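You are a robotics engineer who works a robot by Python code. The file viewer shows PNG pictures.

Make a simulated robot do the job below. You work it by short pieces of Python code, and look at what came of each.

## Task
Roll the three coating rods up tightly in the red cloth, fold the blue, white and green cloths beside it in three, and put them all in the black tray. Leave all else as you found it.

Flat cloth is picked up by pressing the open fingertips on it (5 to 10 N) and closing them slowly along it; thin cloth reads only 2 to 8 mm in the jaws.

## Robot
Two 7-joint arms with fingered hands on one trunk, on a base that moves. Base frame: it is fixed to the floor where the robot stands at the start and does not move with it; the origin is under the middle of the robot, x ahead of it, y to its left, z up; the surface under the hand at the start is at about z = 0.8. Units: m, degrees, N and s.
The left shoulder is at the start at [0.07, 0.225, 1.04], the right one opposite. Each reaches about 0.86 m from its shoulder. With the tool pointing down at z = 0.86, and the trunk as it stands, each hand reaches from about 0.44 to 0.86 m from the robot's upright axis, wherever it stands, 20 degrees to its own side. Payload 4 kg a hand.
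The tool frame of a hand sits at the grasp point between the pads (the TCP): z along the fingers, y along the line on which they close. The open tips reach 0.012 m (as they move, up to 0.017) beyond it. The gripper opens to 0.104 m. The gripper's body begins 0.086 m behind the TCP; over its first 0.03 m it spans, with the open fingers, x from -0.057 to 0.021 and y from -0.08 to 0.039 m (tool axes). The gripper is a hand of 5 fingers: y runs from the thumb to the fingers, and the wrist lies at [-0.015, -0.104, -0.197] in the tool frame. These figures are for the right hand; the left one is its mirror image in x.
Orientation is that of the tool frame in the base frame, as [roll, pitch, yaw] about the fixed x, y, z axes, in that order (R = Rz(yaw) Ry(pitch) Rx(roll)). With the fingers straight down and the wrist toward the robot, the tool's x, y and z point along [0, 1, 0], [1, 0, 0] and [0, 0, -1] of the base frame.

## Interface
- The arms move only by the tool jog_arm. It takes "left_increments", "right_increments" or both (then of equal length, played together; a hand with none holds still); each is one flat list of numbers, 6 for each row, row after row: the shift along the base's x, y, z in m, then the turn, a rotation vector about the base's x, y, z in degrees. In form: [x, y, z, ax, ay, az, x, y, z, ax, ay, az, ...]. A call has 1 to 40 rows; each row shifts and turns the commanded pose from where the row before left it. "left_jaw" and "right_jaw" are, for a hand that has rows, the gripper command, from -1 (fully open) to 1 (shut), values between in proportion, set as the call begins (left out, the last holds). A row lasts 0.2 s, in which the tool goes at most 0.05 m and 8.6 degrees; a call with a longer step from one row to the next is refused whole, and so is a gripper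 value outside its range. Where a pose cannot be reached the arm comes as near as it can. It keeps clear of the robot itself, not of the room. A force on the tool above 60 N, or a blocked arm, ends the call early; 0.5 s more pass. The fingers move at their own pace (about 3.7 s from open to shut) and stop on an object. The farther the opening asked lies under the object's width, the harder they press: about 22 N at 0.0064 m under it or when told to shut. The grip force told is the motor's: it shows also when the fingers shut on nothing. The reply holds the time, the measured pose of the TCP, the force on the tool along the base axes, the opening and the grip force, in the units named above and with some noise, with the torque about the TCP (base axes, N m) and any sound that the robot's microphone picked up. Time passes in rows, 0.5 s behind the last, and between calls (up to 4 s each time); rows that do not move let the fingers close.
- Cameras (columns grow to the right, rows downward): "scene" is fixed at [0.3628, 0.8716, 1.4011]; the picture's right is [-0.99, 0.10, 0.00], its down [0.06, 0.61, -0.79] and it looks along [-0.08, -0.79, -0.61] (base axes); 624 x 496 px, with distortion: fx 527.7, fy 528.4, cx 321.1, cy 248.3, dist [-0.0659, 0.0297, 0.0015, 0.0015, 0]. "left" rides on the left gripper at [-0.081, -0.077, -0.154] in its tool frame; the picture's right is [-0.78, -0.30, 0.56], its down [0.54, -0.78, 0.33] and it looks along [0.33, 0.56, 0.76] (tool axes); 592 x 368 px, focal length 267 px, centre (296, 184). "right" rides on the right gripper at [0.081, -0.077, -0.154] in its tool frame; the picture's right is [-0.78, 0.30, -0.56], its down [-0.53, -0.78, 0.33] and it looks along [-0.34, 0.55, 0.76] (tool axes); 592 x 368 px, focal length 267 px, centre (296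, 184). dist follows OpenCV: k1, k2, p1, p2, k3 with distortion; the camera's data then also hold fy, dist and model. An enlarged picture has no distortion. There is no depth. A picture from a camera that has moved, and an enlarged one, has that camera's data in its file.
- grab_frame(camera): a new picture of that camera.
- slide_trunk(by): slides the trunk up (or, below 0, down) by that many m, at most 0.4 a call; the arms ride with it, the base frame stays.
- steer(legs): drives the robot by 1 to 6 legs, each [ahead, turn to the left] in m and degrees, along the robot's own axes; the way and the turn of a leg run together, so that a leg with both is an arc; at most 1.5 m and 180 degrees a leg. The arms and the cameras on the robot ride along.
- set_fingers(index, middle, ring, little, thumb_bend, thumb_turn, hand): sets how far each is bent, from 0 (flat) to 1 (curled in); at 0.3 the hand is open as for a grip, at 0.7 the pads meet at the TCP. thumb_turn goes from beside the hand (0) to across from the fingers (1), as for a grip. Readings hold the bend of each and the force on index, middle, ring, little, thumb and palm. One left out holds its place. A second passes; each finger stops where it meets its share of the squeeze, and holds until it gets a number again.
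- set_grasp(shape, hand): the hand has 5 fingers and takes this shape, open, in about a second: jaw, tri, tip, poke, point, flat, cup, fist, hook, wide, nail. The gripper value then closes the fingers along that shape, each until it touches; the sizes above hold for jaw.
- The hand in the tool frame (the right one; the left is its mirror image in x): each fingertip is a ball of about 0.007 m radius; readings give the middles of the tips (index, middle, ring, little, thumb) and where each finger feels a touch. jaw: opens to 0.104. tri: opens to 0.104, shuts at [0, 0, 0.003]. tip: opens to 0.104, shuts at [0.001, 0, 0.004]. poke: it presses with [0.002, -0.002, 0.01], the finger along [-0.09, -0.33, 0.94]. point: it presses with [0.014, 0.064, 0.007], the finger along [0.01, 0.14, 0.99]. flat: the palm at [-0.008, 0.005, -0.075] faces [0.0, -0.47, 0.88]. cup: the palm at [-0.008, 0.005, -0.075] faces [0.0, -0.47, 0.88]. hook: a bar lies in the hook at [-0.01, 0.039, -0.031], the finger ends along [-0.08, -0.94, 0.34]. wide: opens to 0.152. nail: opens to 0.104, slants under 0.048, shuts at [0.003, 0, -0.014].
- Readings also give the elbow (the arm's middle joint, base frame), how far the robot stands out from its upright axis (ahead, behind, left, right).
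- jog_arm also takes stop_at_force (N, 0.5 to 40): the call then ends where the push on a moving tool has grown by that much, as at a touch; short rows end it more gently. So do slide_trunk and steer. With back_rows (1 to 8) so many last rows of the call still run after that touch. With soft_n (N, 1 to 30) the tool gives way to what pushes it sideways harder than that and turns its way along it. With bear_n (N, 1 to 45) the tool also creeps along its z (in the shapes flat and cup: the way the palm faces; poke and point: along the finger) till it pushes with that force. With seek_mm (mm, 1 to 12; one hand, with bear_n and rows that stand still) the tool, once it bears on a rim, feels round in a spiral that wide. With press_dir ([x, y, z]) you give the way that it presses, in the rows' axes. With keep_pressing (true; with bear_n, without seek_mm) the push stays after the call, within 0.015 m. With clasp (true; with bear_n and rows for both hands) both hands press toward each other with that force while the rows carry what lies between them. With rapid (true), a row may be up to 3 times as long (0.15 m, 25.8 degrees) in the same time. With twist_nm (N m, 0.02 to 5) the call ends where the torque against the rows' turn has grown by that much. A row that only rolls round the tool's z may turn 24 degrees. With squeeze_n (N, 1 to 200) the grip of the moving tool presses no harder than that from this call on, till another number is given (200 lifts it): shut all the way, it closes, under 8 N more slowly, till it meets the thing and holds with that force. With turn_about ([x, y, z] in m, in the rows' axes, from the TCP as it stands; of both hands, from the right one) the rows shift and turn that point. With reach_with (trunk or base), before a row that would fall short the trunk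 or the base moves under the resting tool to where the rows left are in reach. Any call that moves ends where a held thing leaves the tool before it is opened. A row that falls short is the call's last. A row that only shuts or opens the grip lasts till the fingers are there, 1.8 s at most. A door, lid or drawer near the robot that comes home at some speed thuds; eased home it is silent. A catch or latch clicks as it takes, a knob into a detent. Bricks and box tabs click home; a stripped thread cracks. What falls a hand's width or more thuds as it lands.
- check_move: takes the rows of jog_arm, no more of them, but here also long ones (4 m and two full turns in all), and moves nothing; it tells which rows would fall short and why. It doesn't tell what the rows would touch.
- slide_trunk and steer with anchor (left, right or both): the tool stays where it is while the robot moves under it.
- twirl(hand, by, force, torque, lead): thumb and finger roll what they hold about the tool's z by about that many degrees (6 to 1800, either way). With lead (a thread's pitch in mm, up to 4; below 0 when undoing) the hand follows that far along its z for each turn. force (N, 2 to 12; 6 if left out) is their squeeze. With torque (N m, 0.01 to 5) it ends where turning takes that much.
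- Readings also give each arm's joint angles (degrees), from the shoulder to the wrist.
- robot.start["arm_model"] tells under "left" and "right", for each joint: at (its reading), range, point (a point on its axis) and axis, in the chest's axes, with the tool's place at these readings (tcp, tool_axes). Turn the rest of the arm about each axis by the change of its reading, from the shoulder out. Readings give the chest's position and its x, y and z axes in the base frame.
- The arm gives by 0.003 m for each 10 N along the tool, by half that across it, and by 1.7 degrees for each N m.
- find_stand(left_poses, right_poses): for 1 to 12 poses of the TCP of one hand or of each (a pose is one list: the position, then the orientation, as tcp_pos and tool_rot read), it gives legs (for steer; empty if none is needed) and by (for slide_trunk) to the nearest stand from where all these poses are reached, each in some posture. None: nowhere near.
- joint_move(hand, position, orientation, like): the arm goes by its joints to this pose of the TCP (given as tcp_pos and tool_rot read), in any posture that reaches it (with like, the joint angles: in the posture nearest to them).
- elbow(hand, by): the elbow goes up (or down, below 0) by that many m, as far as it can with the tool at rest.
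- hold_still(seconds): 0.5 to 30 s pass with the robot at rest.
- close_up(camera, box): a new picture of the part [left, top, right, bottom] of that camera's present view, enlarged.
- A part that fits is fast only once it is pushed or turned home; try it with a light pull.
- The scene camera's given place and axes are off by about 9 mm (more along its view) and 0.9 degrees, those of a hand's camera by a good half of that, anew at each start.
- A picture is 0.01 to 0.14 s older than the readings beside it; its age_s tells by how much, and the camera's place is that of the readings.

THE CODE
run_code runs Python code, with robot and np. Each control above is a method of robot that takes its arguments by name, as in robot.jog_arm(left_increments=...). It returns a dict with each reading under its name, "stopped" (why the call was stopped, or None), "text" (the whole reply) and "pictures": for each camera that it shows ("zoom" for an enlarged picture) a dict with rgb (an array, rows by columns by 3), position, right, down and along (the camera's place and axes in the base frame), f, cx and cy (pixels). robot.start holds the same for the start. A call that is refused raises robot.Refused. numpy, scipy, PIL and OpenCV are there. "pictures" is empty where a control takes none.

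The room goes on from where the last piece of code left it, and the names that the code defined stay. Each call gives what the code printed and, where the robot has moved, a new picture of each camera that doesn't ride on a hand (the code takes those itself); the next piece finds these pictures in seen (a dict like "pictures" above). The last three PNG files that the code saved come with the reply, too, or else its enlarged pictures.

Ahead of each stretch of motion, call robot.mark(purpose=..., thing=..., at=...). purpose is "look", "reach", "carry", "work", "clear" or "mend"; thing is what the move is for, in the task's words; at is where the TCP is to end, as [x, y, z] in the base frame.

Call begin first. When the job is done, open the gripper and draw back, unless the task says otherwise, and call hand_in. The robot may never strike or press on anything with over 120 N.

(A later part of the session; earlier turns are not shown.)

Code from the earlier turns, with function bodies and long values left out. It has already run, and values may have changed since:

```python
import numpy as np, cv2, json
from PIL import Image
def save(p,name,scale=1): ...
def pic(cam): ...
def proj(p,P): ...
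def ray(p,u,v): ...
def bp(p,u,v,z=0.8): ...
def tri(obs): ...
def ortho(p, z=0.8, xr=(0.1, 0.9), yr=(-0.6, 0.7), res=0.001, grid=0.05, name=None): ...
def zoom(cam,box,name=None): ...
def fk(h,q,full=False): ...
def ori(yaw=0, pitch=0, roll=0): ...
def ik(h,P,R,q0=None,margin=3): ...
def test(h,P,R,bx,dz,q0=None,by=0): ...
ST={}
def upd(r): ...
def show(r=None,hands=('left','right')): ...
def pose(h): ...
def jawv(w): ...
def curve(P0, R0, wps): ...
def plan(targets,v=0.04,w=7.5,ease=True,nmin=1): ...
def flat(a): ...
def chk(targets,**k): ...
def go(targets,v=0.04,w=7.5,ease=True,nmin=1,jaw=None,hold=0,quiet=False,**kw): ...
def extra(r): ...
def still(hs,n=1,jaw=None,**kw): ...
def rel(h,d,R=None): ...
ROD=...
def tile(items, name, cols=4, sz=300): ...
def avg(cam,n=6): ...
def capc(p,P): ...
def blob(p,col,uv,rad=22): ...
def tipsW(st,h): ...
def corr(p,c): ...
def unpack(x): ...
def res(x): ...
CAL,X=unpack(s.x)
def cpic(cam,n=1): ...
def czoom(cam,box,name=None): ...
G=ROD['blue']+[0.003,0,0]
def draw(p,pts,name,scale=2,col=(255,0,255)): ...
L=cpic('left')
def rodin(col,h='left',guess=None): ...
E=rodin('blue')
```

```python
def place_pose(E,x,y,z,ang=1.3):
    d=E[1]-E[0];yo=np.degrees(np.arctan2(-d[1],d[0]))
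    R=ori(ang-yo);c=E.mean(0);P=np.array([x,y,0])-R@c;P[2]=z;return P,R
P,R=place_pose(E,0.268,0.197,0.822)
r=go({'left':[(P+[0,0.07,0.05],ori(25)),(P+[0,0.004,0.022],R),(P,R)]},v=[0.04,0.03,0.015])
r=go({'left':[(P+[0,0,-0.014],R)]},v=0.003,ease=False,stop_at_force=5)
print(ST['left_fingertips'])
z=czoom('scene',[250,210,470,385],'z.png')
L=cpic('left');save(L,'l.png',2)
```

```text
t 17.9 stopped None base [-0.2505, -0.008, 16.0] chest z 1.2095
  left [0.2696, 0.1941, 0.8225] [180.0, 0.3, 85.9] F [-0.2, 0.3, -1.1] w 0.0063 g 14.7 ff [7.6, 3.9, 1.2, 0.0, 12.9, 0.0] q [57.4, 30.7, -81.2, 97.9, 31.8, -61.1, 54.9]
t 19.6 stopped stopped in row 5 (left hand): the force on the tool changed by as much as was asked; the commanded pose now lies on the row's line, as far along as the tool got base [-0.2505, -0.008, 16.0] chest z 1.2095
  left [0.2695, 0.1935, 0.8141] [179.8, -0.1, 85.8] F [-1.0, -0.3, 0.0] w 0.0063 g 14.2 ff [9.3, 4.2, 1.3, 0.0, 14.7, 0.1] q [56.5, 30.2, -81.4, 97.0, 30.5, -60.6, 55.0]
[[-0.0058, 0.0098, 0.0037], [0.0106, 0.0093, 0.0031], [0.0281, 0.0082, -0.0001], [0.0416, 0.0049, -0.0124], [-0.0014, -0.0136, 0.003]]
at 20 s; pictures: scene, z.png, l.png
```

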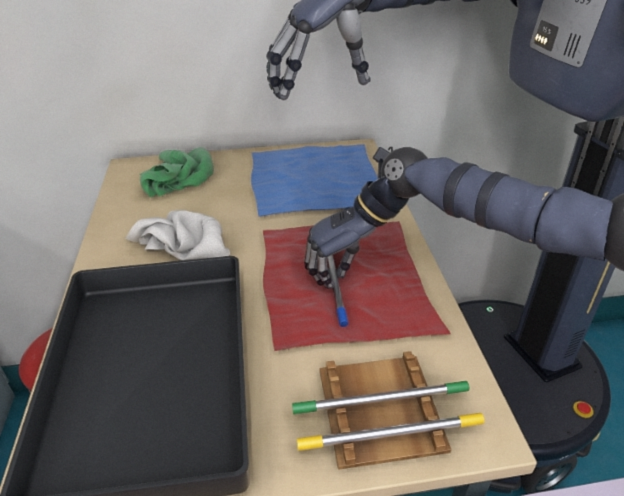

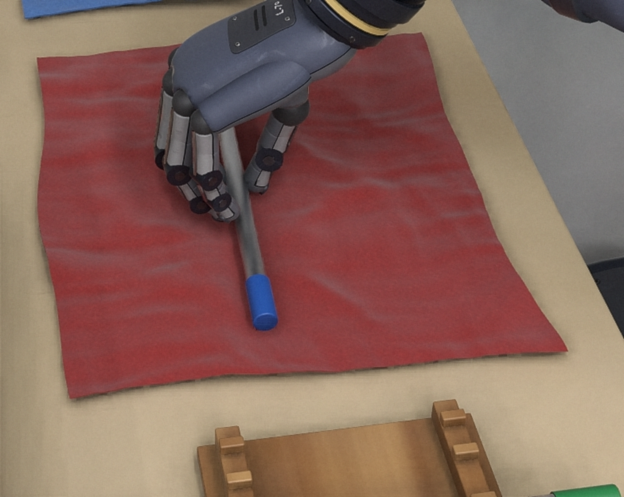

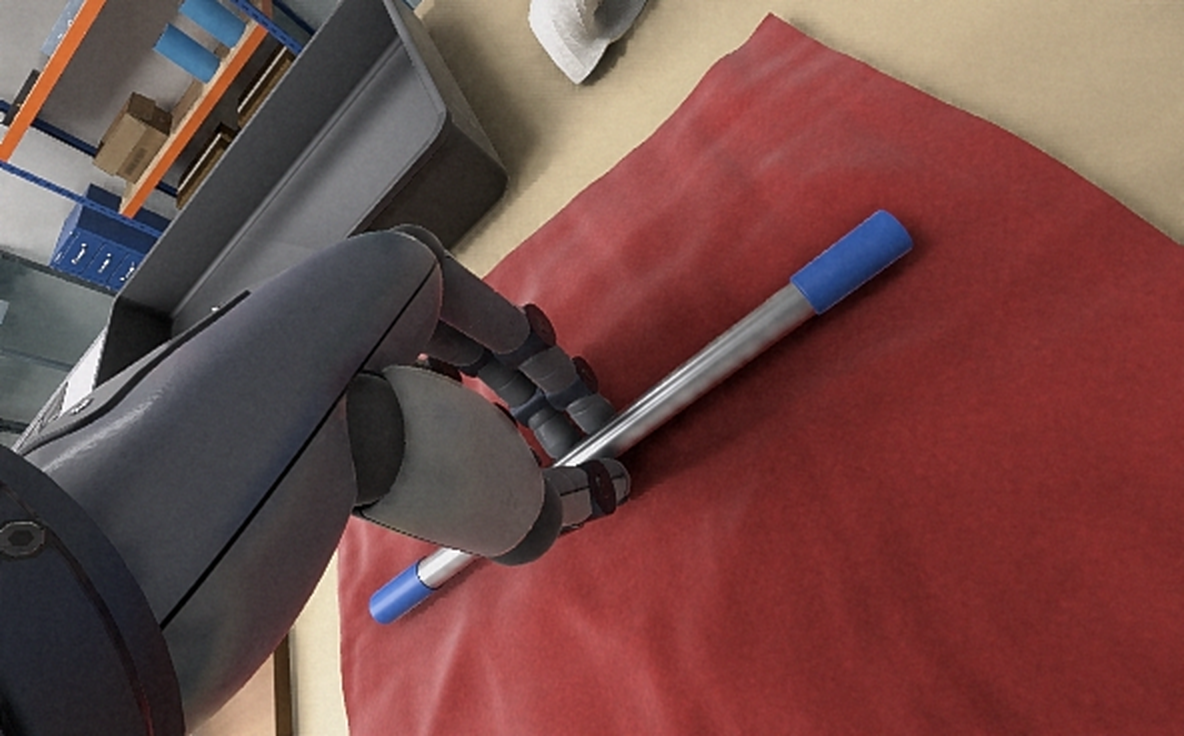

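```python
robot.mark(purpose='clear',thing='blue coating rod',at=[0.2695,0.1935,0.85])
r=go({'left':[rel('left',[0,0,0.001])]},ease=False,hold=3,jaw={'left':jawv(0.026)})
robot.mark(purpose='reach',thing='green coating rod',at=[0.242,0.461,0.832])
G=ROD['green']+[0.004,0,0]
r=go({'left':[rel('left',[0,0.002,0.035]),([0.255,0.33,0.885],ori(50)),(G+[0,0,0.04],ori(90)),([G[0],G[1],0.8325],ori(92))]},v=[0.025,0.042,0.042,0.018],jaw={'left':jawv(0.036)})
r=still(['left'],1,jaw={'left':1},squeeze_n=12)
print(ST['left_fingertips'])
robot.mark(purpose='carry',thing='green coating rod',at=[0.235,0.197,0.815])
r=go({'left':[rel('left',[0,0,0.04])]},v=0.02)
E=rodin('green')
```

```text
t 21.4 stopped None base [-0.2505, -0.008, 16.0] chest z 1.2095
  left [0.2691, 0.1938, 0.8141] [179.8, -0.1, 85.8] F [-0.9, -0.1, 0.1] w 0.0265 g 0.0 ff [0.1, 0.0, 0.0, 0.0, 0.1, 0.1] q [56.5, 30.2, -81.4, 97.1, 30.5, -60.6, 55.0]
t 25.4 stopped None base [-0.2505, -0.008, 16.0] chest z 1.2099
  left [0.2421, 0.4607, 0.8326] [-179.9, 0.1, -178.1] F [-0.6, 0.2, 0.1] w 0.0358 g 0.1 ff [0.1, 0.1, 0.1, 0.1, 0.0, 0.1] q [54.1, 33.9, -63.8, 78.3, 26.4, -102.4, 110.8]
t 27.3 stopped None base [-0.2505, -0.008, 16.0] chest z 1.2099
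  left [0.2418, 0.4619, 0.8329] [-180.0, 0.2, -178.2] F [-1.0, 2.9, 0.8] w 0.0077 g 11.5 ff [8.7, 3.2, 2.3, 0.1, 11.4, 0.1] q [54.1, 34.0, -63.8, 78.4, 26.4, -102.3, 110.7]
[[-0.0067, 0.0104, 0.0042], [0.012, 0.0111, 0.0043], [0.0281, 0.0098, 0.0011], [0.0431, 0.0057, -0.0111], [-0.0001, -0.0145, 0.0032]]
t 28.5 stopped None base [-0.2505, -0.008, 16.0] chest z 1.2099
  left [0.2429, 0.4605, 0.8727] [-179.9, 0.2, -178.2] F [-1.4, 0.0, -1.2] w 0.0065 g 12.2 ff [7.5, 2.8, 1.6, 0.0, 11.6, 0.0] q [56.6, 35.1, -61.8, 82.0, 27.7, -107.2, 109.0]
green [0.342  0.4646 0.8668] [0.0016 0.0016] [-0.0992  0.001   0.0062]
green [0.1394 0.452  0.8704] [0.0006 0.0006] [ 0.1037 -0.0052  0.002 ]
at 28 s; pictures: scene
```

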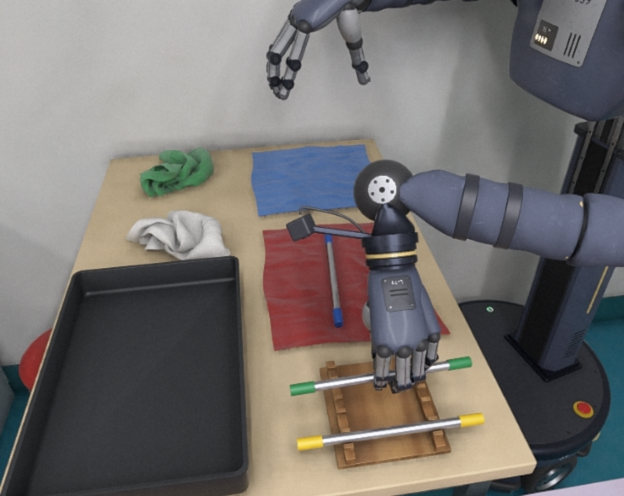

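```python
S=cpic('scene',3);Rr=cpic('right',2)
ortho(S,z=0.811,xr=(0.05,0.45),yr=(0.0,0.4),res=0.0006,name='os.png')
ortho(Rr,z=0.811,xr=(0.05,0.45),yr=(0.0,0.4),res=0.0006,name='or.png')
```

```text
at 28 s; pictures: os.png, or.png
```

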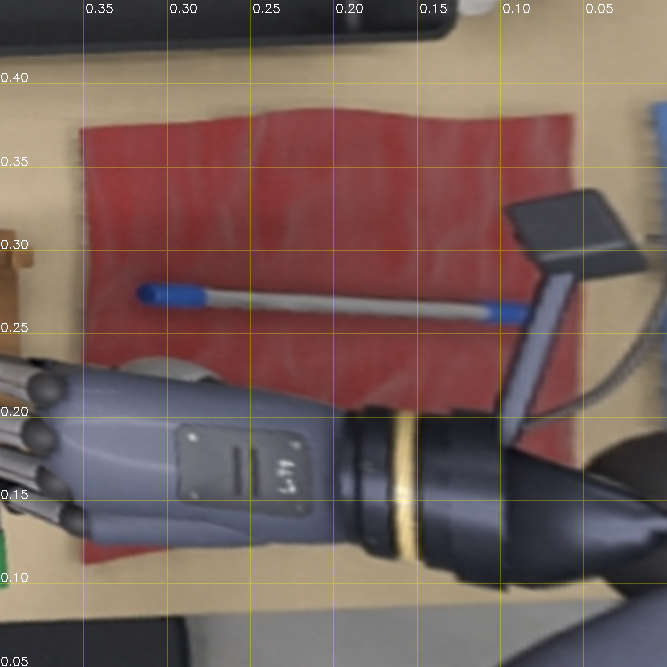

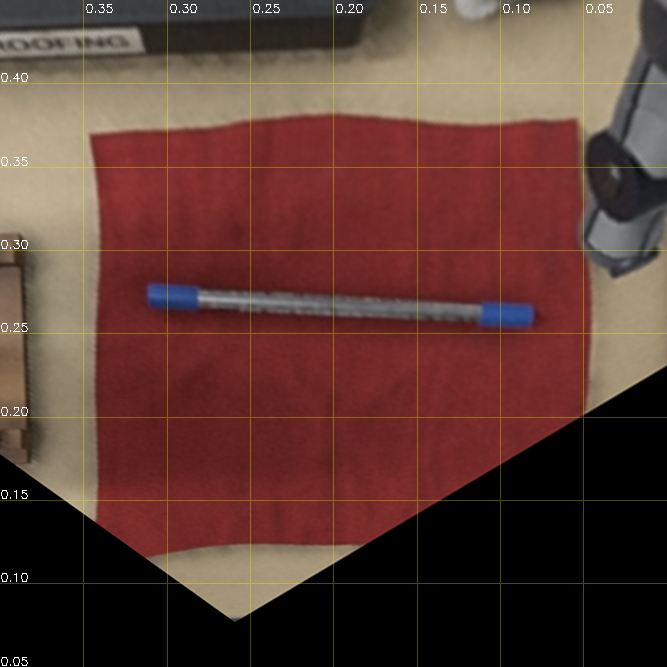

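```python
P,R=place_pose(E,0.232,0.197,0.8155,ang=0.5)
r=go({'left':[(P+[0.005,0.10,0.06],ori(35)),(P+[0,0.004,0.025],R),(P+[0,0,0.006],R),(P,R)]},v=[0.04,0.03,0.014,0.004])
robot.mark(purpose='clear',thing='green coating rod',at=[0.232,0.197,0.85])
r=go({'left':[rel('left',[-0.001,0,0.0])]},ease=False,hold=3,jaw={'left':jawv(0.022)})
robot.mark(purpose='reach',thing='yellow coating rod',at=[0.241,0.511,0.832])
G=ROD['yellow']+[0.004,0,0]
r=go({'left':[rel('left',[0,0.002,0.025])]},v=0.02,ease=False)
r=go({'left':[([0.24,0.35,0.885],ori(50)),(G+[0,0,0.04],ori(90)),([G[0],G[1],0.8325],ori(92))]},v=[0.042,0.042,0.018],jaw={'left':jawv(0.034)})
r=still(['left'],1,jaw={'left':1},squeeze_n=12)
robot.mark(purpose='carry',thing='yellow coating rod',at=[0.17,0.197,0.815])
r=go({'left':[rel('left',[0,0,0.04])]},v=0.02)
E=rodin('yellow')
Rr=cpic('right',2);ortho(Rr,z=0.811,xr=(0.05,0.45),yr=(0.0,0.4),res=0.0006,name='or.png')
```

```text
t 32.0 stopped None base [-0.2505, -0.008, 16.0] chest z 1.21
  left [0.2334, 0.1949, 0.8152] [-179.8, -0.2, 88.9] F [0.4, 0.0, 0.1] w 0.0056 g 12.4 ff [7.6, 1.9, 1.3, 0.0, 10.3, 0.0] q [53.9, 33.4, -81.3, 105.0, 26.3, -65.8, 61.1]
t 33.8 stopped None base [-0.2505, -0.008, 16.0] chest z 1.21
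  left [0.2325, 0.195, 0.8158] [-180.0, -0.2, 88.9] F [0.2, -0.1, 3.7] w 0.0209 g 0.0 ff [0.0, 2.0, 0.0, 0.0, 0.0, 0.0] q [53.8, 33.5, -81.3, 105.2, 26.0, -65.9, 61.2]
t 34.7 stopped None base [-0.2505, -0.008, 16.0] chest z 1.2095
  left [0.2322, 0.1973, 0.8408] [-179.9, -0.2, 88.9] F [-1.1, 0.3, -0.4] w 0.0209 g 0.0 ff [0.1, 0.1, 0.0, 0.0, 0.1, 0.0] q [56.9, 34.6, -81.2, 108.0, 29.3, -68.3, 61.2]
t 38.3 stopped None base [-0.2505, -0.008, 16.0] chest z 1.2093
  left [0.2412, 0.511, 0.8315] [-180.0, 0.0, -178.2] F [-0.5, 0.8, 1.5] w 0.0315 g 0.1 ff [0.0, 0.0, 0.0, 0.1, 0.0, 0.0] q [55.5, 37.3, -64.1, 73.9, 28.0, -96.7, 106.5]
t 40.1 stopped None base [-0.2505, -0.008, 16.0] chest z 1.2093
  left [0.2411, 0.5117, 0.8318] [180.0, 0.0, -178.4] F [-0.4, 2.3, 1.5] w 0.0085 g 12.2 ff [6.5, 2.8, 4.0, 0.0, 11.5, 0.1] q [55.5, 37.4, -64.1, 74.0, 28.0, -96.6, 106.2]
t 41.3 stopped None base [-0.2505, -0.008, 16.0] chest z 1.2093
  left [0.2407, 0.5116, 0.8726] [-180.0, 0.1, -178.3] F [0.0, -0.3, -1.2] w 0.0081 g 12.0 ff [7.5, 2.2, 2.0, 0.0, 11.5, 0.1] q [57.9, 39.0, -62.2, 78.0, 29.2, -101.5, 104.7]
yellow [0.3387 0.5185 0.8713] [0.0015 0.0015] [-0.0982  0.004   0.0014]
yellow [0.1364 0.4986 0.8709] [0.0002 0.0002] [ 0.1047 -0.0099  0.0016]
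at 41 s; pictures: scene, or.png
```

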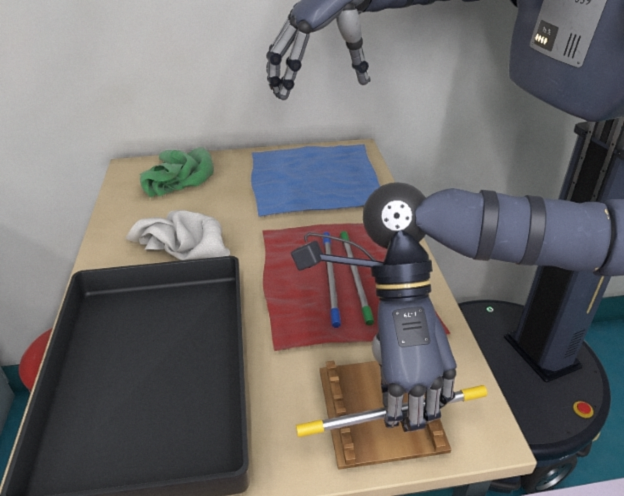

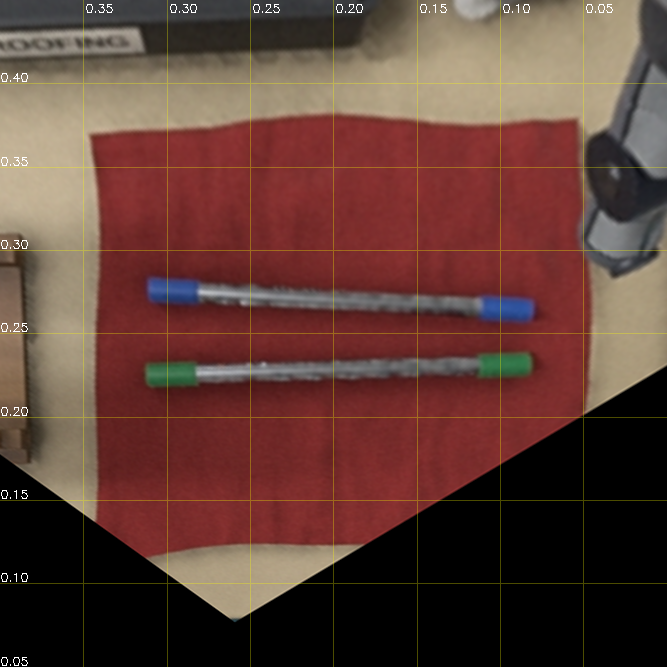

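```python
P,R=place_pose(E,0.174,0.1975,0.8155,ang=1.3)
r=go({'left':[(P+[0.03,0.13,0.06],ori(38)),(P+[0,0.004,0.025],R),(P+[0,0,0.006],R),(P,R)]},v=[0.04,0.03,0.014,0.004])
robot.mark(purpose='clear',thing='yellow coating rod',at=[0.174,0.197,0.85])
r=go({'left':[rel('left',[0,0,0.0008])]},ease=False,hold=3,jaw={'left':jawv(0.028)})
print(ST['left_fingertips'])
# plan both hands for the near edge
def two(x,z,dy=0.085,yc=0.197,pit=0,rl=8,yaw=1.3,inw=0):
    t=np.tan(np.radians(yaw))
    return {'left':(np.array([x-dy*t,yc+dy,z]),ori(yaw-inw,pit,-rl)),'right':(np.array([x+dy*t,yc-dy,z]),ori(yaw+inw,pit,rl))}
def seq(*ws): return {h:[w[h] for w in ws] for h in ws[0]}
for dy,rl in((0.085,8),(0.095,5),(0.105,0)):
    print(dy,rl)
    a=two(0.13,0.86,dy,rl=rl);a0=dict(a);a0['left']=rel('left',[0,0,0.04]);a0['right']=([0.22,0.08,1.05],ori(10,0,rl))
    chk(seq(a0,a,two(0.125,0.815,dy,rl=rl),two(0.15,0.86,dy,rl=rl),two(0.21,0.83,dy,rl=rl,pit=20),two(0.18,0.815,dy,rl=rl,pit=-25),two(0.29,0.82,dy,rl=rl,pit=45)),v=0.049,w=8.4)
```

```text
t 44.9 stopped None base [-0.2505, -0.008, 16.0] chest z 1.2097
  left [0.1775, 0.194, 0.8149] [-179.8, -0.2, 87.5] F [-0.8, -0.9, -0.6] w 0.0063 g 12.0 ff [7.2, 2.0, 2.2, 0.2, 11.5, 0.0] q [51.0, 39.1, -83.3, 115.9, 22.1, -68.5, 64.8]
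t 46.9 stopped None base [-0.2505, -0.008, 16.0] chest z 1.2097
  left [0.1774, 0.1939, 0.8156] [-179.8, -0.2, 87.5] F [-0.8, -0.7, 1.0] w 0.0275 g 0.2 ff [0.0, 0.0, 0.1, 0.1, 0.1, 0.0] q [51.1, 39.2, -83.3, 116.0, 22.2, -68.6, 64.9]
[[-0.006, 0.0204, 0.004], [0.0111, 0.0213, 0.0038], [0.0279, 0.0221, 0.0003], [0.0428, 0.0233, -0.0132], [0.0005, -0.0218, 0.0035]]
0.085 8
31 rows: every row is in reach
left fingertips at the last pose, as now bent (base frame): [[0.3, 0.274, 0.804], [0.3, 0.291, 0.802], [0.303, 0.308, 0.801], [0.312, 0.324, 0.808], [0.27, 0.283, 0.834]]
right fingertips at the last pose, as now bent (base frame): [[0.33, 0.125, 0.779], [0.33, 0.108, 0.775], [0.334, 0.091, 0.775], [0.346, 0.074, 0.788], [0.248, 0.105, 0.86]]
0.095 5
31 rows: every row is in reach
left fingertips at the last pose, as now bent (base frame): [[0.3, 0.285, 0.804], [0.3, 0.302, 0.802], [0.303, 0.319, 0.803], [0.312, 0.335, 0.81], [0.27, 0.293, 0.834]]
right fingertips at the last pose, as now bent (base frame): [[0.331, 0.112, 0.778], [0.331, 0.096, 0.775], [0.334, 0.079, 0.776], [0.347, 0.063, 0.79], [0.249, 0.097, 0.861]]
0.105 0
31 rows: every row is in reach
left fingertips at the last pose, as now bent (base frame): [[0.3, 0.296, 0.803], [0.299, 0.313, 0.803], [0.303, 0.33, 0.805], [0.312, 0.345, 0.813], [0.27, 0.301, 0.834]]
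right fingertips at the last pose, as now bent (base frame): [[0.331, 0.099, 0.777], [0.331, 0.082, 0.776], [0.335, 0.065, 0.779], [0.347, 0.05, 0.794], [0.249, 0.091, 0.861]]
at 47 s; pictures: scene
```

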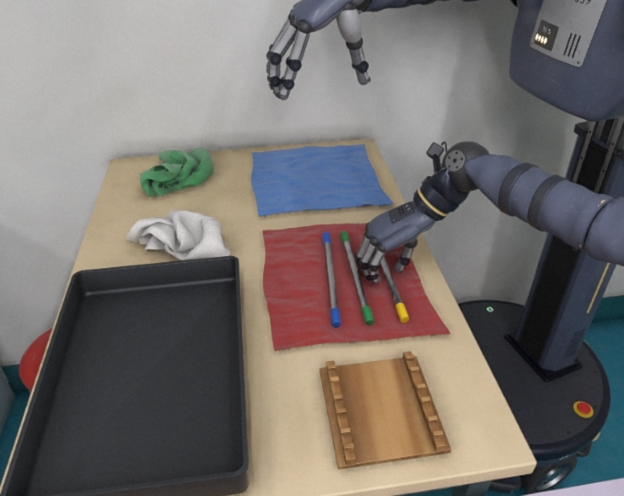

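```python
robot.mark(purpose='reach',thing='near edge of the red cloth',at=[0.138,0.294,0.816])
a=two(0.140,0.84,0.097,rl=4)
a0={'left':rel('left',[0,0.004,0.032]),'right':([0.26,0.14,1.10],ori(13,0,1))}
a1={'left':([0.15,0.285,0.855],a['left'][1]),'right':([0.16,0.095,0.92],a['right'][1])}
r=go(seq(a0,a1,a),v=[0.03,0.042,0.03],jaw={'left':jawv(0.028),'right':jawv(0.028)})
print(ST['left_elbow'],ST['right_elbow']);print(tipsW(ST,'left').round(4),tipsW(ST,'right').round(4))
L=cpic('left',2);Rr=cpic('right',2)
a=ortho(L,z=0.806,xr=(0.05,0.35),yr=(0.0,0.4),res=0.0006);b=ortho(Rr,z=0.806,xr=(0.05,0.35),yr=(0.0,0.4),res=0.0006)
Image.fromarray(np.hstack([a,b])).save('o.png');save(L,'l.png',2)
```

```text
t 49.6 stopped None base [-0.2505, -0.008, 16.0] chest z 1.2091
  left [0.1377, 0.2938, 0.8398] [179.9, 4.0, 91.3] F [0.2, 1.2, 0.4] w 0.0275 g 0.1 ff [0.0, 0.0, 0.1, 0.1, 0.0, 0.1] q [50.5, 60.5, -80.0, 123.6, 29.7, -55.7, 62.5]
  right [0.142, 0.0999, 0.8396] [179.9, -4.1, 91.3] F [-0.2, -1.1, 1.6] w 0.0272 g 0.0 ff [0.0, 0.1, 0.0, 0.0, 0.0, 0.0] q [74.7, 15.3, -111.1, 119.2, -148.0, 95.7, -51.8]
[-0.184, 0.534, 1.098] [0.198, -0.185, 1.117]
[[0.1582 0.288  0.8363]
 [0.1588 0.3051 0.8353]
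 [0.1592 0.3221 0.8376]
 [0.16   0.3379 0.85  ]
 [0.1159 0.2936 0.8362]] [[0.1624 0.1062 0.8362]
 [0.1636 0.0898 0.8357]
 [0.1645 0.0729 0.8381]
 [0.1668 0.0575 0.8481]
 [0.1199 0.0998 0.8367]]
at 50 s; pictures: scene, o.png, l.png
```

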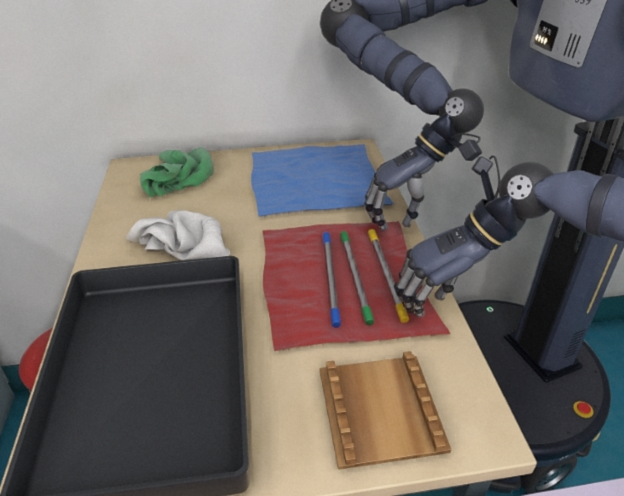

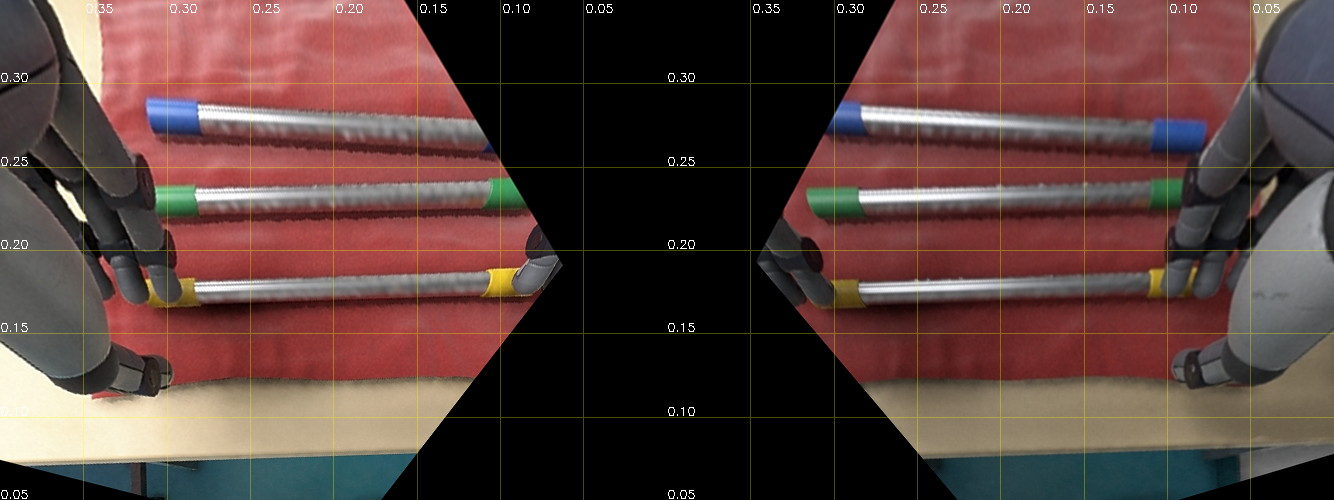

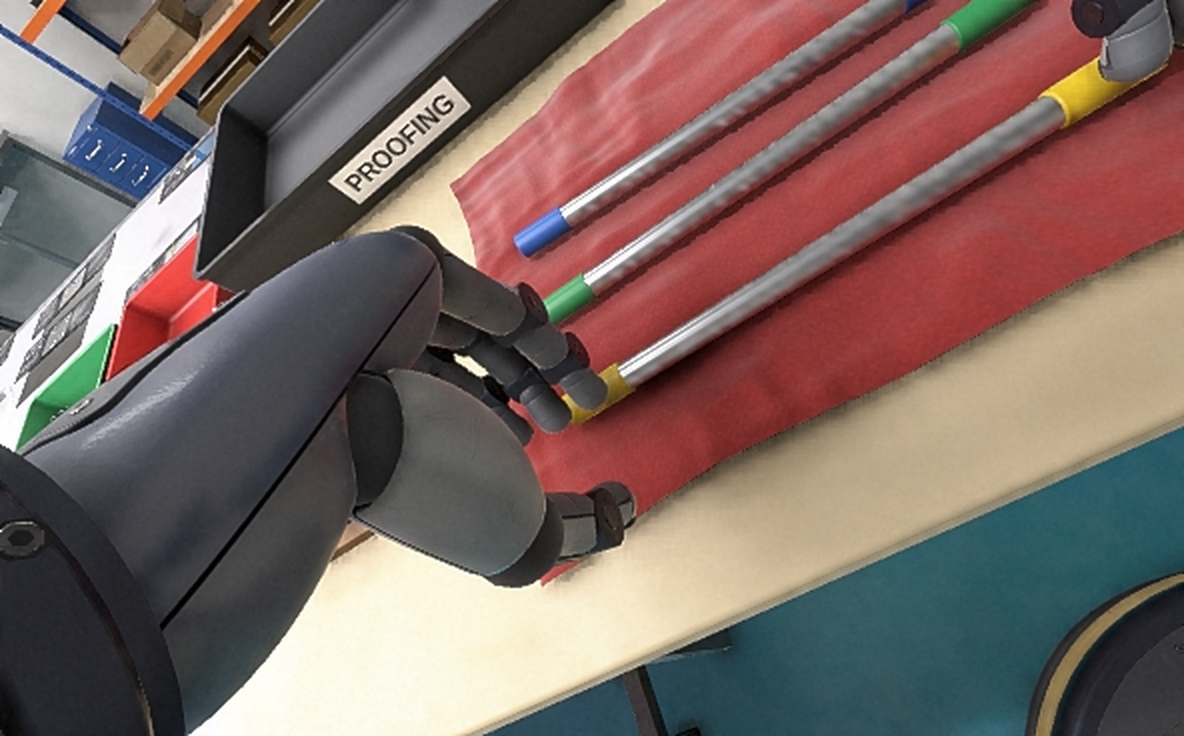

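```python
a=two(0.1425,0.8165,0.097,rl=4)
r=go(seq(a),v=0.012,jaw={'left':jawv(0.023),'right':jawv(0.023)})
robot.mark(purpose='work',thing='near edge of the red cloth',at=[0.15,0.294,0.813])
r=still(['left','right'],4,bear_n=6)
print(tipsW(ST,'left').round(4),tipsW(ST,'right').round(4))
rows=flat([[0.002,0,0,0,0,0]]*4+[[0]*6]*3)
r=upd(robot.jog_arm(left_increments=rows,right_increments=rows,left_jaw=1,right_jaw=1,bear_n=6,squeeze_n=15));show();extra(r)
print(tipsW(ST,'left').round(4),tipsW(ST,'right').round(4))
def handviews(name='h.png',box=None):
    L=cpic('left');Rr=cpic('right');Image.fromarray(np.hstack([L['rgb'],Rr['rgb']])).resize((1776,552),Image.LANCZOS).save(name);return L,Rr
L,Rr=handviews();z=czoom('scene',[320,205,480,345],'z.png')
```

```text
t 50.4 stopped None base [-0.2505, -0.008, 16.0] chest z 1.2091
  left [0.1401, 0.294, 0.8178] [179.8, 4.0, 91.3] F [-0.4, 0.8, 2.5] w 0.0236 g 0.0 ff [0.1, 2.1, 0.1, 0.0, 0.1, 0.1] q [48.1, 59.1, -80.5, 120.7, 26.7, -53.4, 63.1]
  right [0.1444, 0.1, 0.8176] [179.9, -4.1, 91.3] F [-0.4, 0.0, 1.2] w 0.0236 g 0.0 ff [0.0, 0.0, 0.0, 0.0, 0.1, 0.1] q [72.9, 15.0, -113.1, 116.4, -150.4, 93.4, -51.4]
t 51.9 stopped None base [-0.2505, -0.008, 16.0] chest z 1.2091
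  left [0.1395, 0.2934, 0.8172] [179.5, 4.0, 91.3] F [-1.1, -0.3, 4.9] w 0.023 g 0.2 ff [0.0, 4.7, 0.1, 0.0, 0.0, 0.0] q [47.8, 59.0, -80.5, 120.7, 26.0, -53.3, 63.5]
  right [0.1447, 0.1005, 0.8167] [179.5, -4.1, 91.3] F [-1.9, -0.3, 5.2] w 0.0241 g 0.0 ff [0.0, 3.8, 0.0, 0.0, 0.0, 0.0] q [72.8, 14.8, -113.3, 116.2, -150.8, 93.4, -51.3]
[[0.1582 0.2877 0.8142]
 [0.1581 0.3047 0.8126]
 [0.158  0.3223 0.8155]
 [0.1609 0.3377 0.8271]
 [0.1208 0.2926 0.8137]] [[0.1627 0.107  0.8127]
 [0.1633 0.09   0.8132]
 [0.1643 0.0739 0.8156]
 [0.1662 0.0575 0.8256]
 [0.1259 0.1004 0.8135]]
t 53.8 stopped None base [-0.2505, -0.008, 16.0] chest z 1.2091
  left [0.1482, 0.2929, 0.8133] [179.8, 4.0, 91.2] F [0.0, 0.4, 4.2] w 0.0 g 15.2 ff [0.0, 0.0, 0.0, 0.1, 0.0, 0.1] q [48.1, 57.7, -80.4, 118.9, 26.9, -53.1, 62.6]
  right [0.1526, 0.1004, 0.8133] [179.8, -4.1, 91.2] F [-0.7, 0.0, 1.2] w 0.0 g 12.8 ff [0.0, 0.0, 0.1, 0.1, 0.0, 0.0] q [72.9, 15.4, -113.3, 115.1, -150.7, 91.9, -52.1]
[[0.1537 0.2868 0.8101]
 [0.1498 0.3035 0.8093]
 [0.1475 0.3204 0.8117]
 [0.1489 0.3366 0.8238]
 [0.146  0.2938 0.8119]] [[0.1556 0.1067 0.8092]
 [0.1549 0.0894 0.8086]
 [0.1564 0.0747 0.8109]
 [0.1593 0.0568 0.8226]
 [0.1448 0.101  0.8101]]
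at 56 s; pictures: scene, h.png, z.png
```

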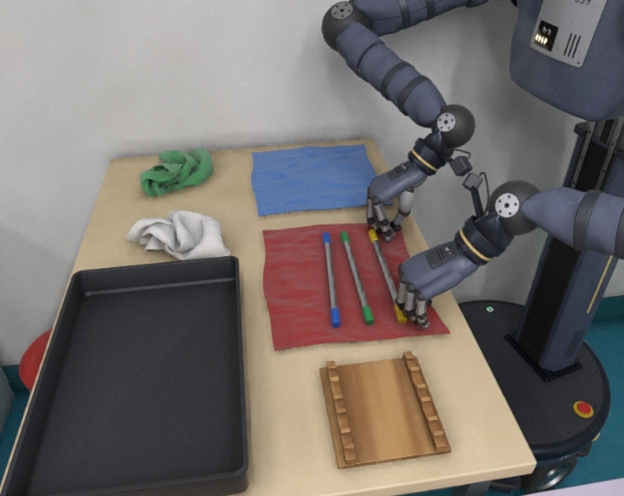

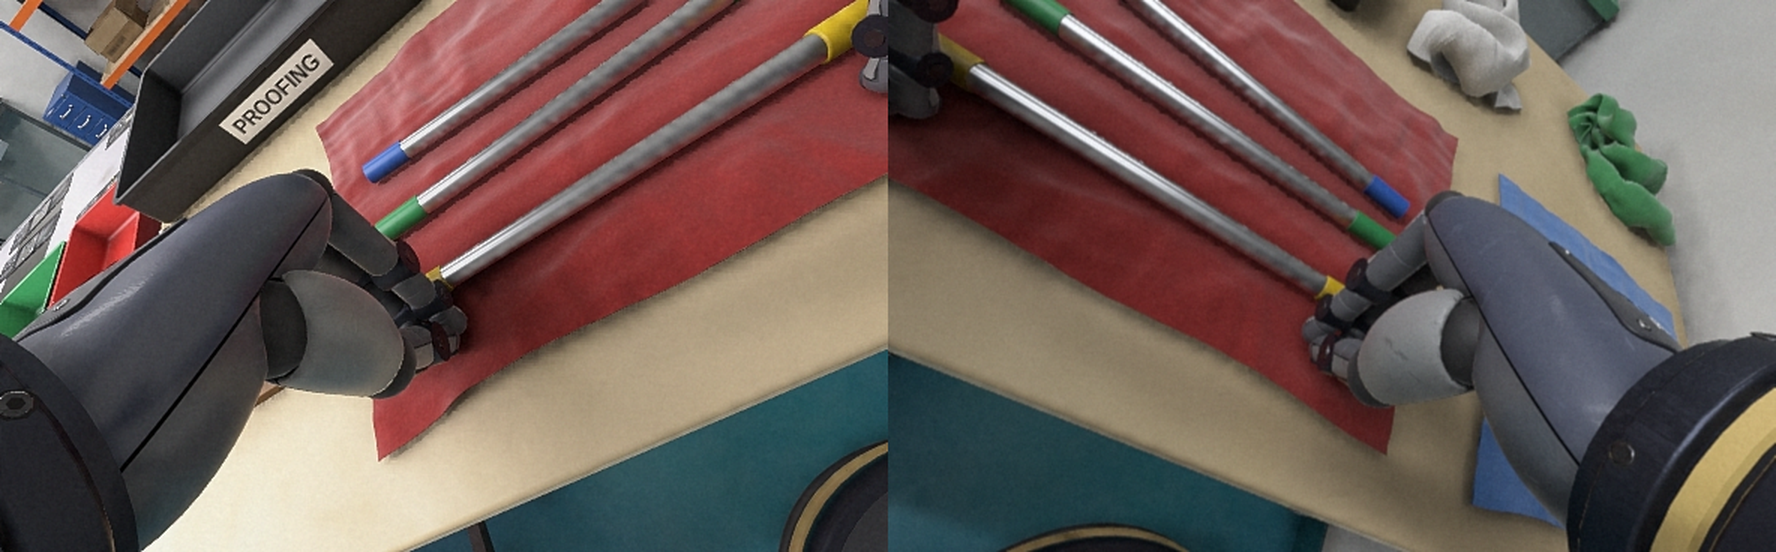

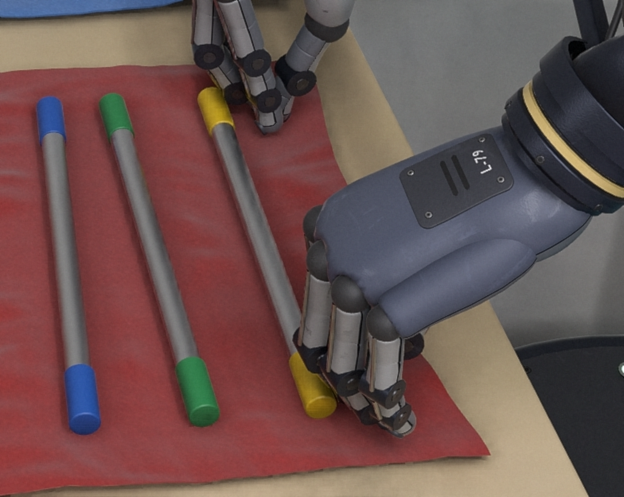

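```python
robot.mark(purpose='mend',thing='near corners of the red cloth',at=[0.137,0.331,0.812])
def LR(l,r): return {'left':l,'right':r}
Rl=ori(1.3,-1,0);Rr_=ori(1.3,-1,0)
r=go(seq(LR(([0.138,0.302,0.824],None),([0.143,0.092,0.824],None)),LR(([0.1375,0.331,0.822],Rl),([0.145,0.063,0.822],Rr_))),v=0.018,jaw={'left':jawv(0.03),'right':jawv(0.03)})
r=go(seq(LR(([0.1375,0.331,0.814],Rl),([0.145,0.063,0.814],Rr_))),v=0.008,ease=False)
r=still(['left','right'],6,bear_n=7)
print(tipsW(ST,'left').round(4),tipsW(ST,'right').round(4))
L,Rr=handviews()
```

```text
t 57.2 stopped None base [-0.2505, -0.008, 16.0] chest z 1.2091
  left [0.1372, 0.3318, 0.8207] [179.2, 0.1, 91.2] F [0.3, -0.2, 1.5] w 0.0299 g 0.0 ff [0.0, 0.0, 0.1, 0.0, 0.0, 0.1] q [48.2, 63.0, -79.9, 120.4, 26.7, -52.2, 59.7]
  right [0.145, 0.0626, 0.8211] [179.4, 0.0, 91.3] F [0.3, 2.2, 0.3] w 0.0301 g 0.1 ff [0.1, 0.0, 0.0, 0.0, 0.0, 0.0] q [74.4, 18.3, -115.1, 120.8, -149.4, 96.2, -52.1]
t 57.7 stopped None base [-0.2505, -0.008, 16.0] chest z 1.2091
  left [0.1377, 0.3308, 0.8142] [179.1, 0.2, 91.2] F [0.0, 0.2, 1.3] w 0.0301 g 0.0 ff [0.0, 0.0, 0.1, 0.1, 0.1, 0.0] q [47.5, 62.4, -80.0, 119.7, 25.6, -51.7, 60.1]
  right [0.1454, 0.063, 0.8144] [178.9, 0.1, 91.3] F [-0.3, 1.0, 2.0] w 0.0302 g 0.1 ff [0.0, 0.0, 0.1, 0.1, 0.0, 0.0] q [73.8, 17.8, -115.9, 119.9, -150.5, 96.1, -51.8]
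t 59.4 stopped None base [-0.2505, -0.008, 16.0] chest z 1.2091
  left [0.1373, 0.3301, 0.8139] [178.9, 0.1, 91.4] F [0.0, 0.7, 6.6] w 0.0283 g 0.0 ff [0.1, 0.1, 0.1, 0.1, 1.0, 0.0] q [47.2, 62.3, -79.9, 119.6, 25.1, -51.8, 60.5]
  right [0.1445, 0.0635, 0.8128] [179.0, -0.1, 91.3] F [0.1, 0.6, 7.3] w 0.0315 g 0.1 ff [0.1, 0.0, 0.1, 0.0, 0.3, 0.1] q [73.6, 17.7, -116.0, 119.6, -150.7, 95.7, -51.8]
[[0.1602 0.3247 0.8093]
 [0.1591 0.3416 0.8105]
 [0.158  0.3589 0.8143]
 [0.1612 0.3739 0.8261]
 [0.1148 0.3298 0.8102]] [[0.1671 0.0707 0.8091]
 [0.1671 0.0536 0.8102]
 [0.1683 0.0361 0.8128]
 [0.1701 0.0223 0.8256]
 [0.1223 0.0628 0.8091]]
at 59 s; pictures: scene, h.png
```

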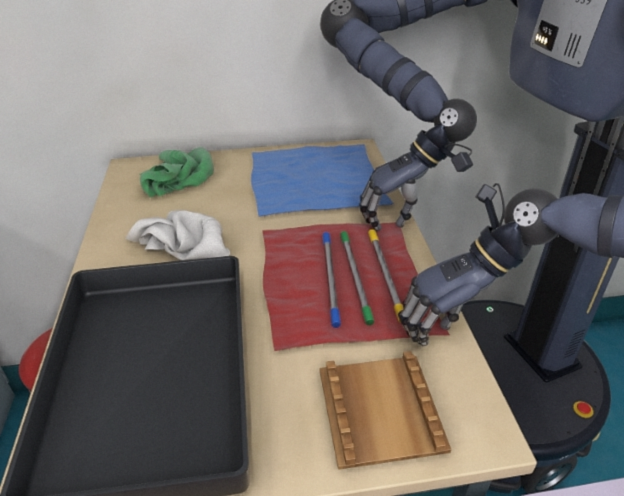

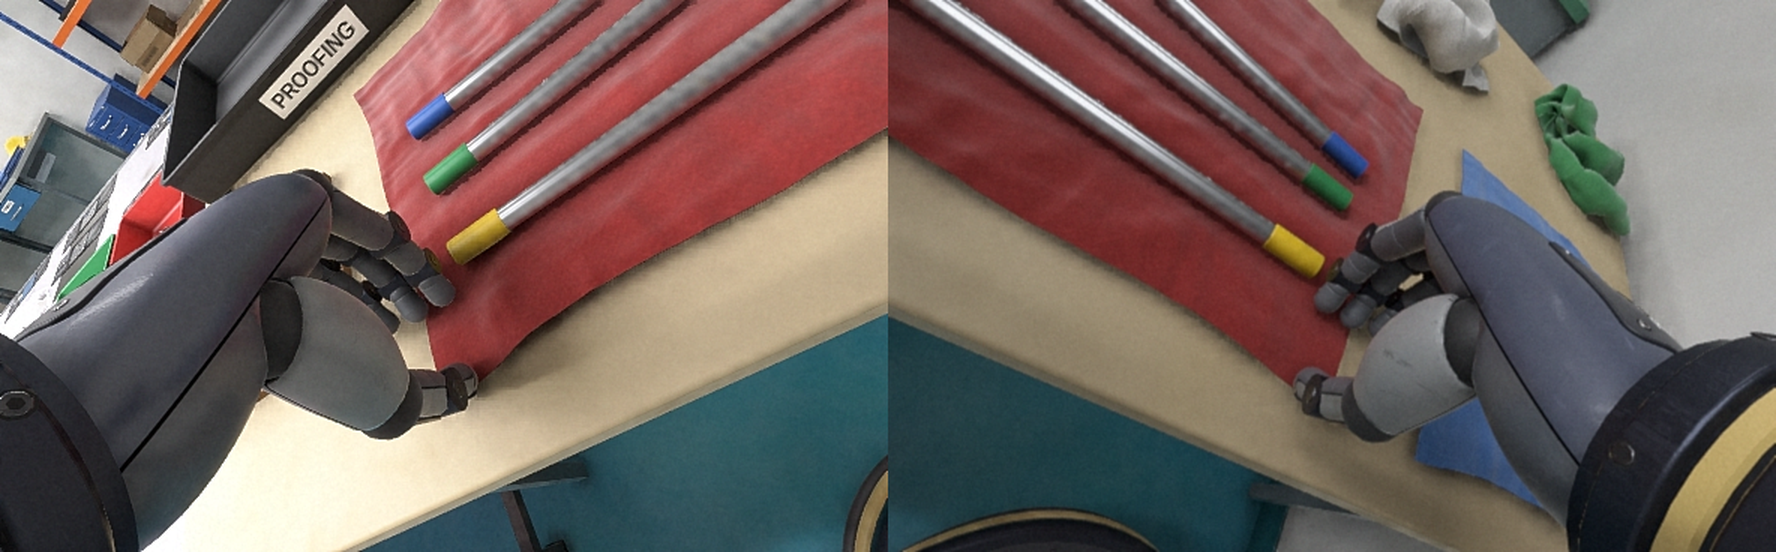

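```python
robot.mark(purpose='work',thing='near corners of the red cloth',at=[0.147,0.331,0.835])
rows=flat([[0.002,0,0,0,0,0]]*5+[[0]*6]*3)
r=upd(robot.jog_arm(left_increments=rows,right_increments=rows,left_jaw=1,right_jaw=1,bear_n=7,squeeze_n=15));show();extra(r)
print(tipsW(ST,'left').round(4),tipsW(ST,'right').round(4))
L,Rr=handviews();z=czoom('scene',[320,205,480,345],'z.png')
```

```text
t 61.5 stopped None base [-0.2505, -0.008, 16.0] chest z 1.209
  left [0.1473, 0.3291, 0.814] [178.8, 0.3, 91.4] F [-0.9, -1.4, 5.5] w 0.0 g 15.0 ff [0.0, 0.0, 0.0, 0.0, 0.7, 0.1] q [47.7, 61.0, -79.6, 118.1, 26.0, -51.8, 59.7]
  right [0.1546, 0.0638, 0.8128] [178.9, 0.0, 91.3] F [-1.5, 1.0, 4.3] w 0.0 g 15.1 ff [0.1, 0.0, 0.0, 0.0, 0.1, 0.1] q [74.3, 18.4, -115.9, 118.6, -150.4, 94.3, -52.8]
[[0.1504 0.328  0.8108]
 [0.1485 0.3406 0.8093]
 [0.1471 0.3574 0.8124]
 [0.1469 0.3721 0.8261]
 [0.14   0.3318 0.8114]] [[0.1588 0.0698 0.8085]
 [0.1547 0.0525 0.8089]
 [0.1552 0.0354 0.8131]
 [0.157  0.0211 0.825 ]
 [0.1457 0.0631 0.8097]]
at 62 s; pictures: scene, h.png, z.png
```

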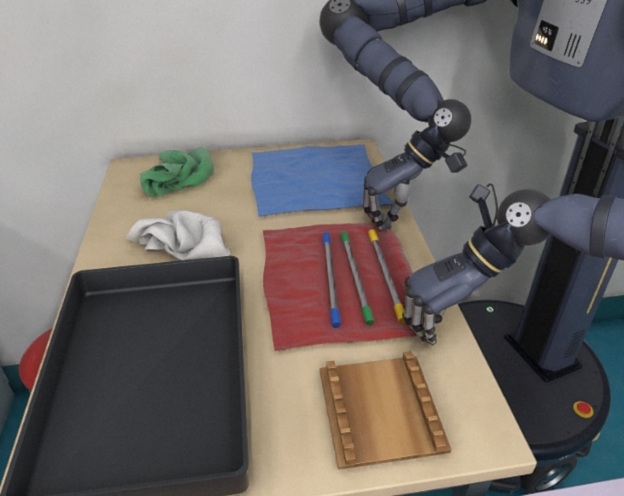

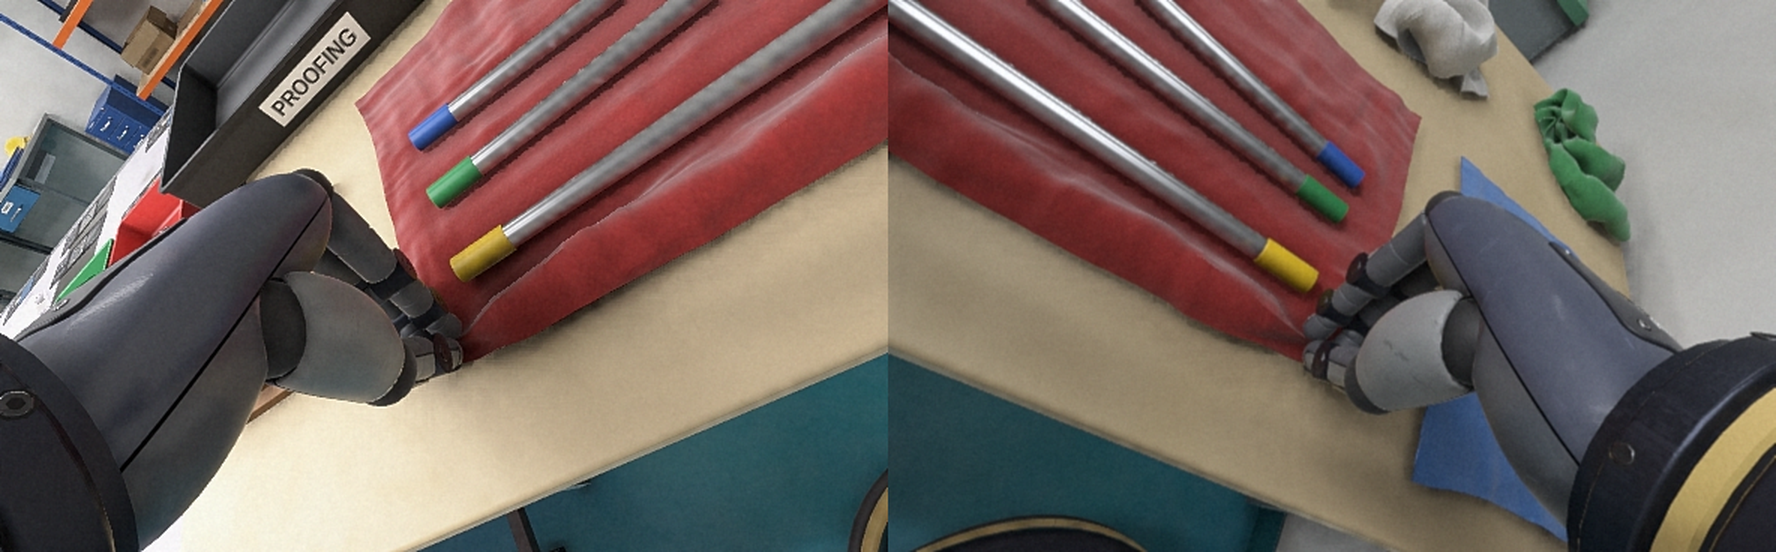

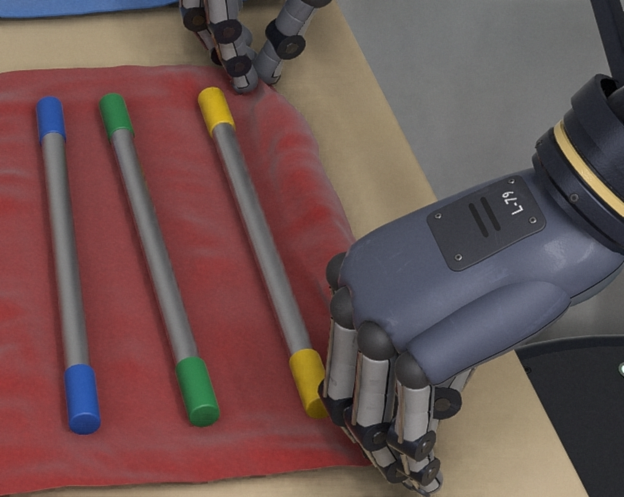

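```python
robot.mark(purpose='work',thing='near edge of the red cloth',at=[0.165,0.331,0.84])
r=go(seq(LR(rel('left',[0.004,0.001,0.012]),rel('right',[0.004,-0.001,0.012])),LR(rel('left',[0.018,0.003,0.026]),rel('right',[0.018,-0.003,0.026]))),v=0.008)
L,Rr=handviews();z=czoom('scene',[320,195,480,345],'z.png')
```

```text
t 63.2 stopped None base [-0.2505, -0.008, 16.0] chest z 1.2091
  left [0.1659, 0.3327, 0.8367] [178.9, 0.2, 91.5] F [-0.1, -2.8, -0.7] w 0.0 g 15.2 ff [0.0, 0.0, 0.0, 0.1, 0.0, 0.0] q [51.3, 60.1, -78.2, 117.3, 31.6, -53.8, 56.4]
  right [0.1736, 0.0614, 0.8375] [178.9, -0.1, 91.3] F [-1.7, 3.1, -0.4] w 0.0 g 15.3 ff [0.0, 0.0, 0.1, 0.0, 0.1, 0.1] q [77.8, 20.8, -113.8, 120.0, -147.4, 93.3, -55.5]
at 63 s; pictures: scene, h.png, z.png
```

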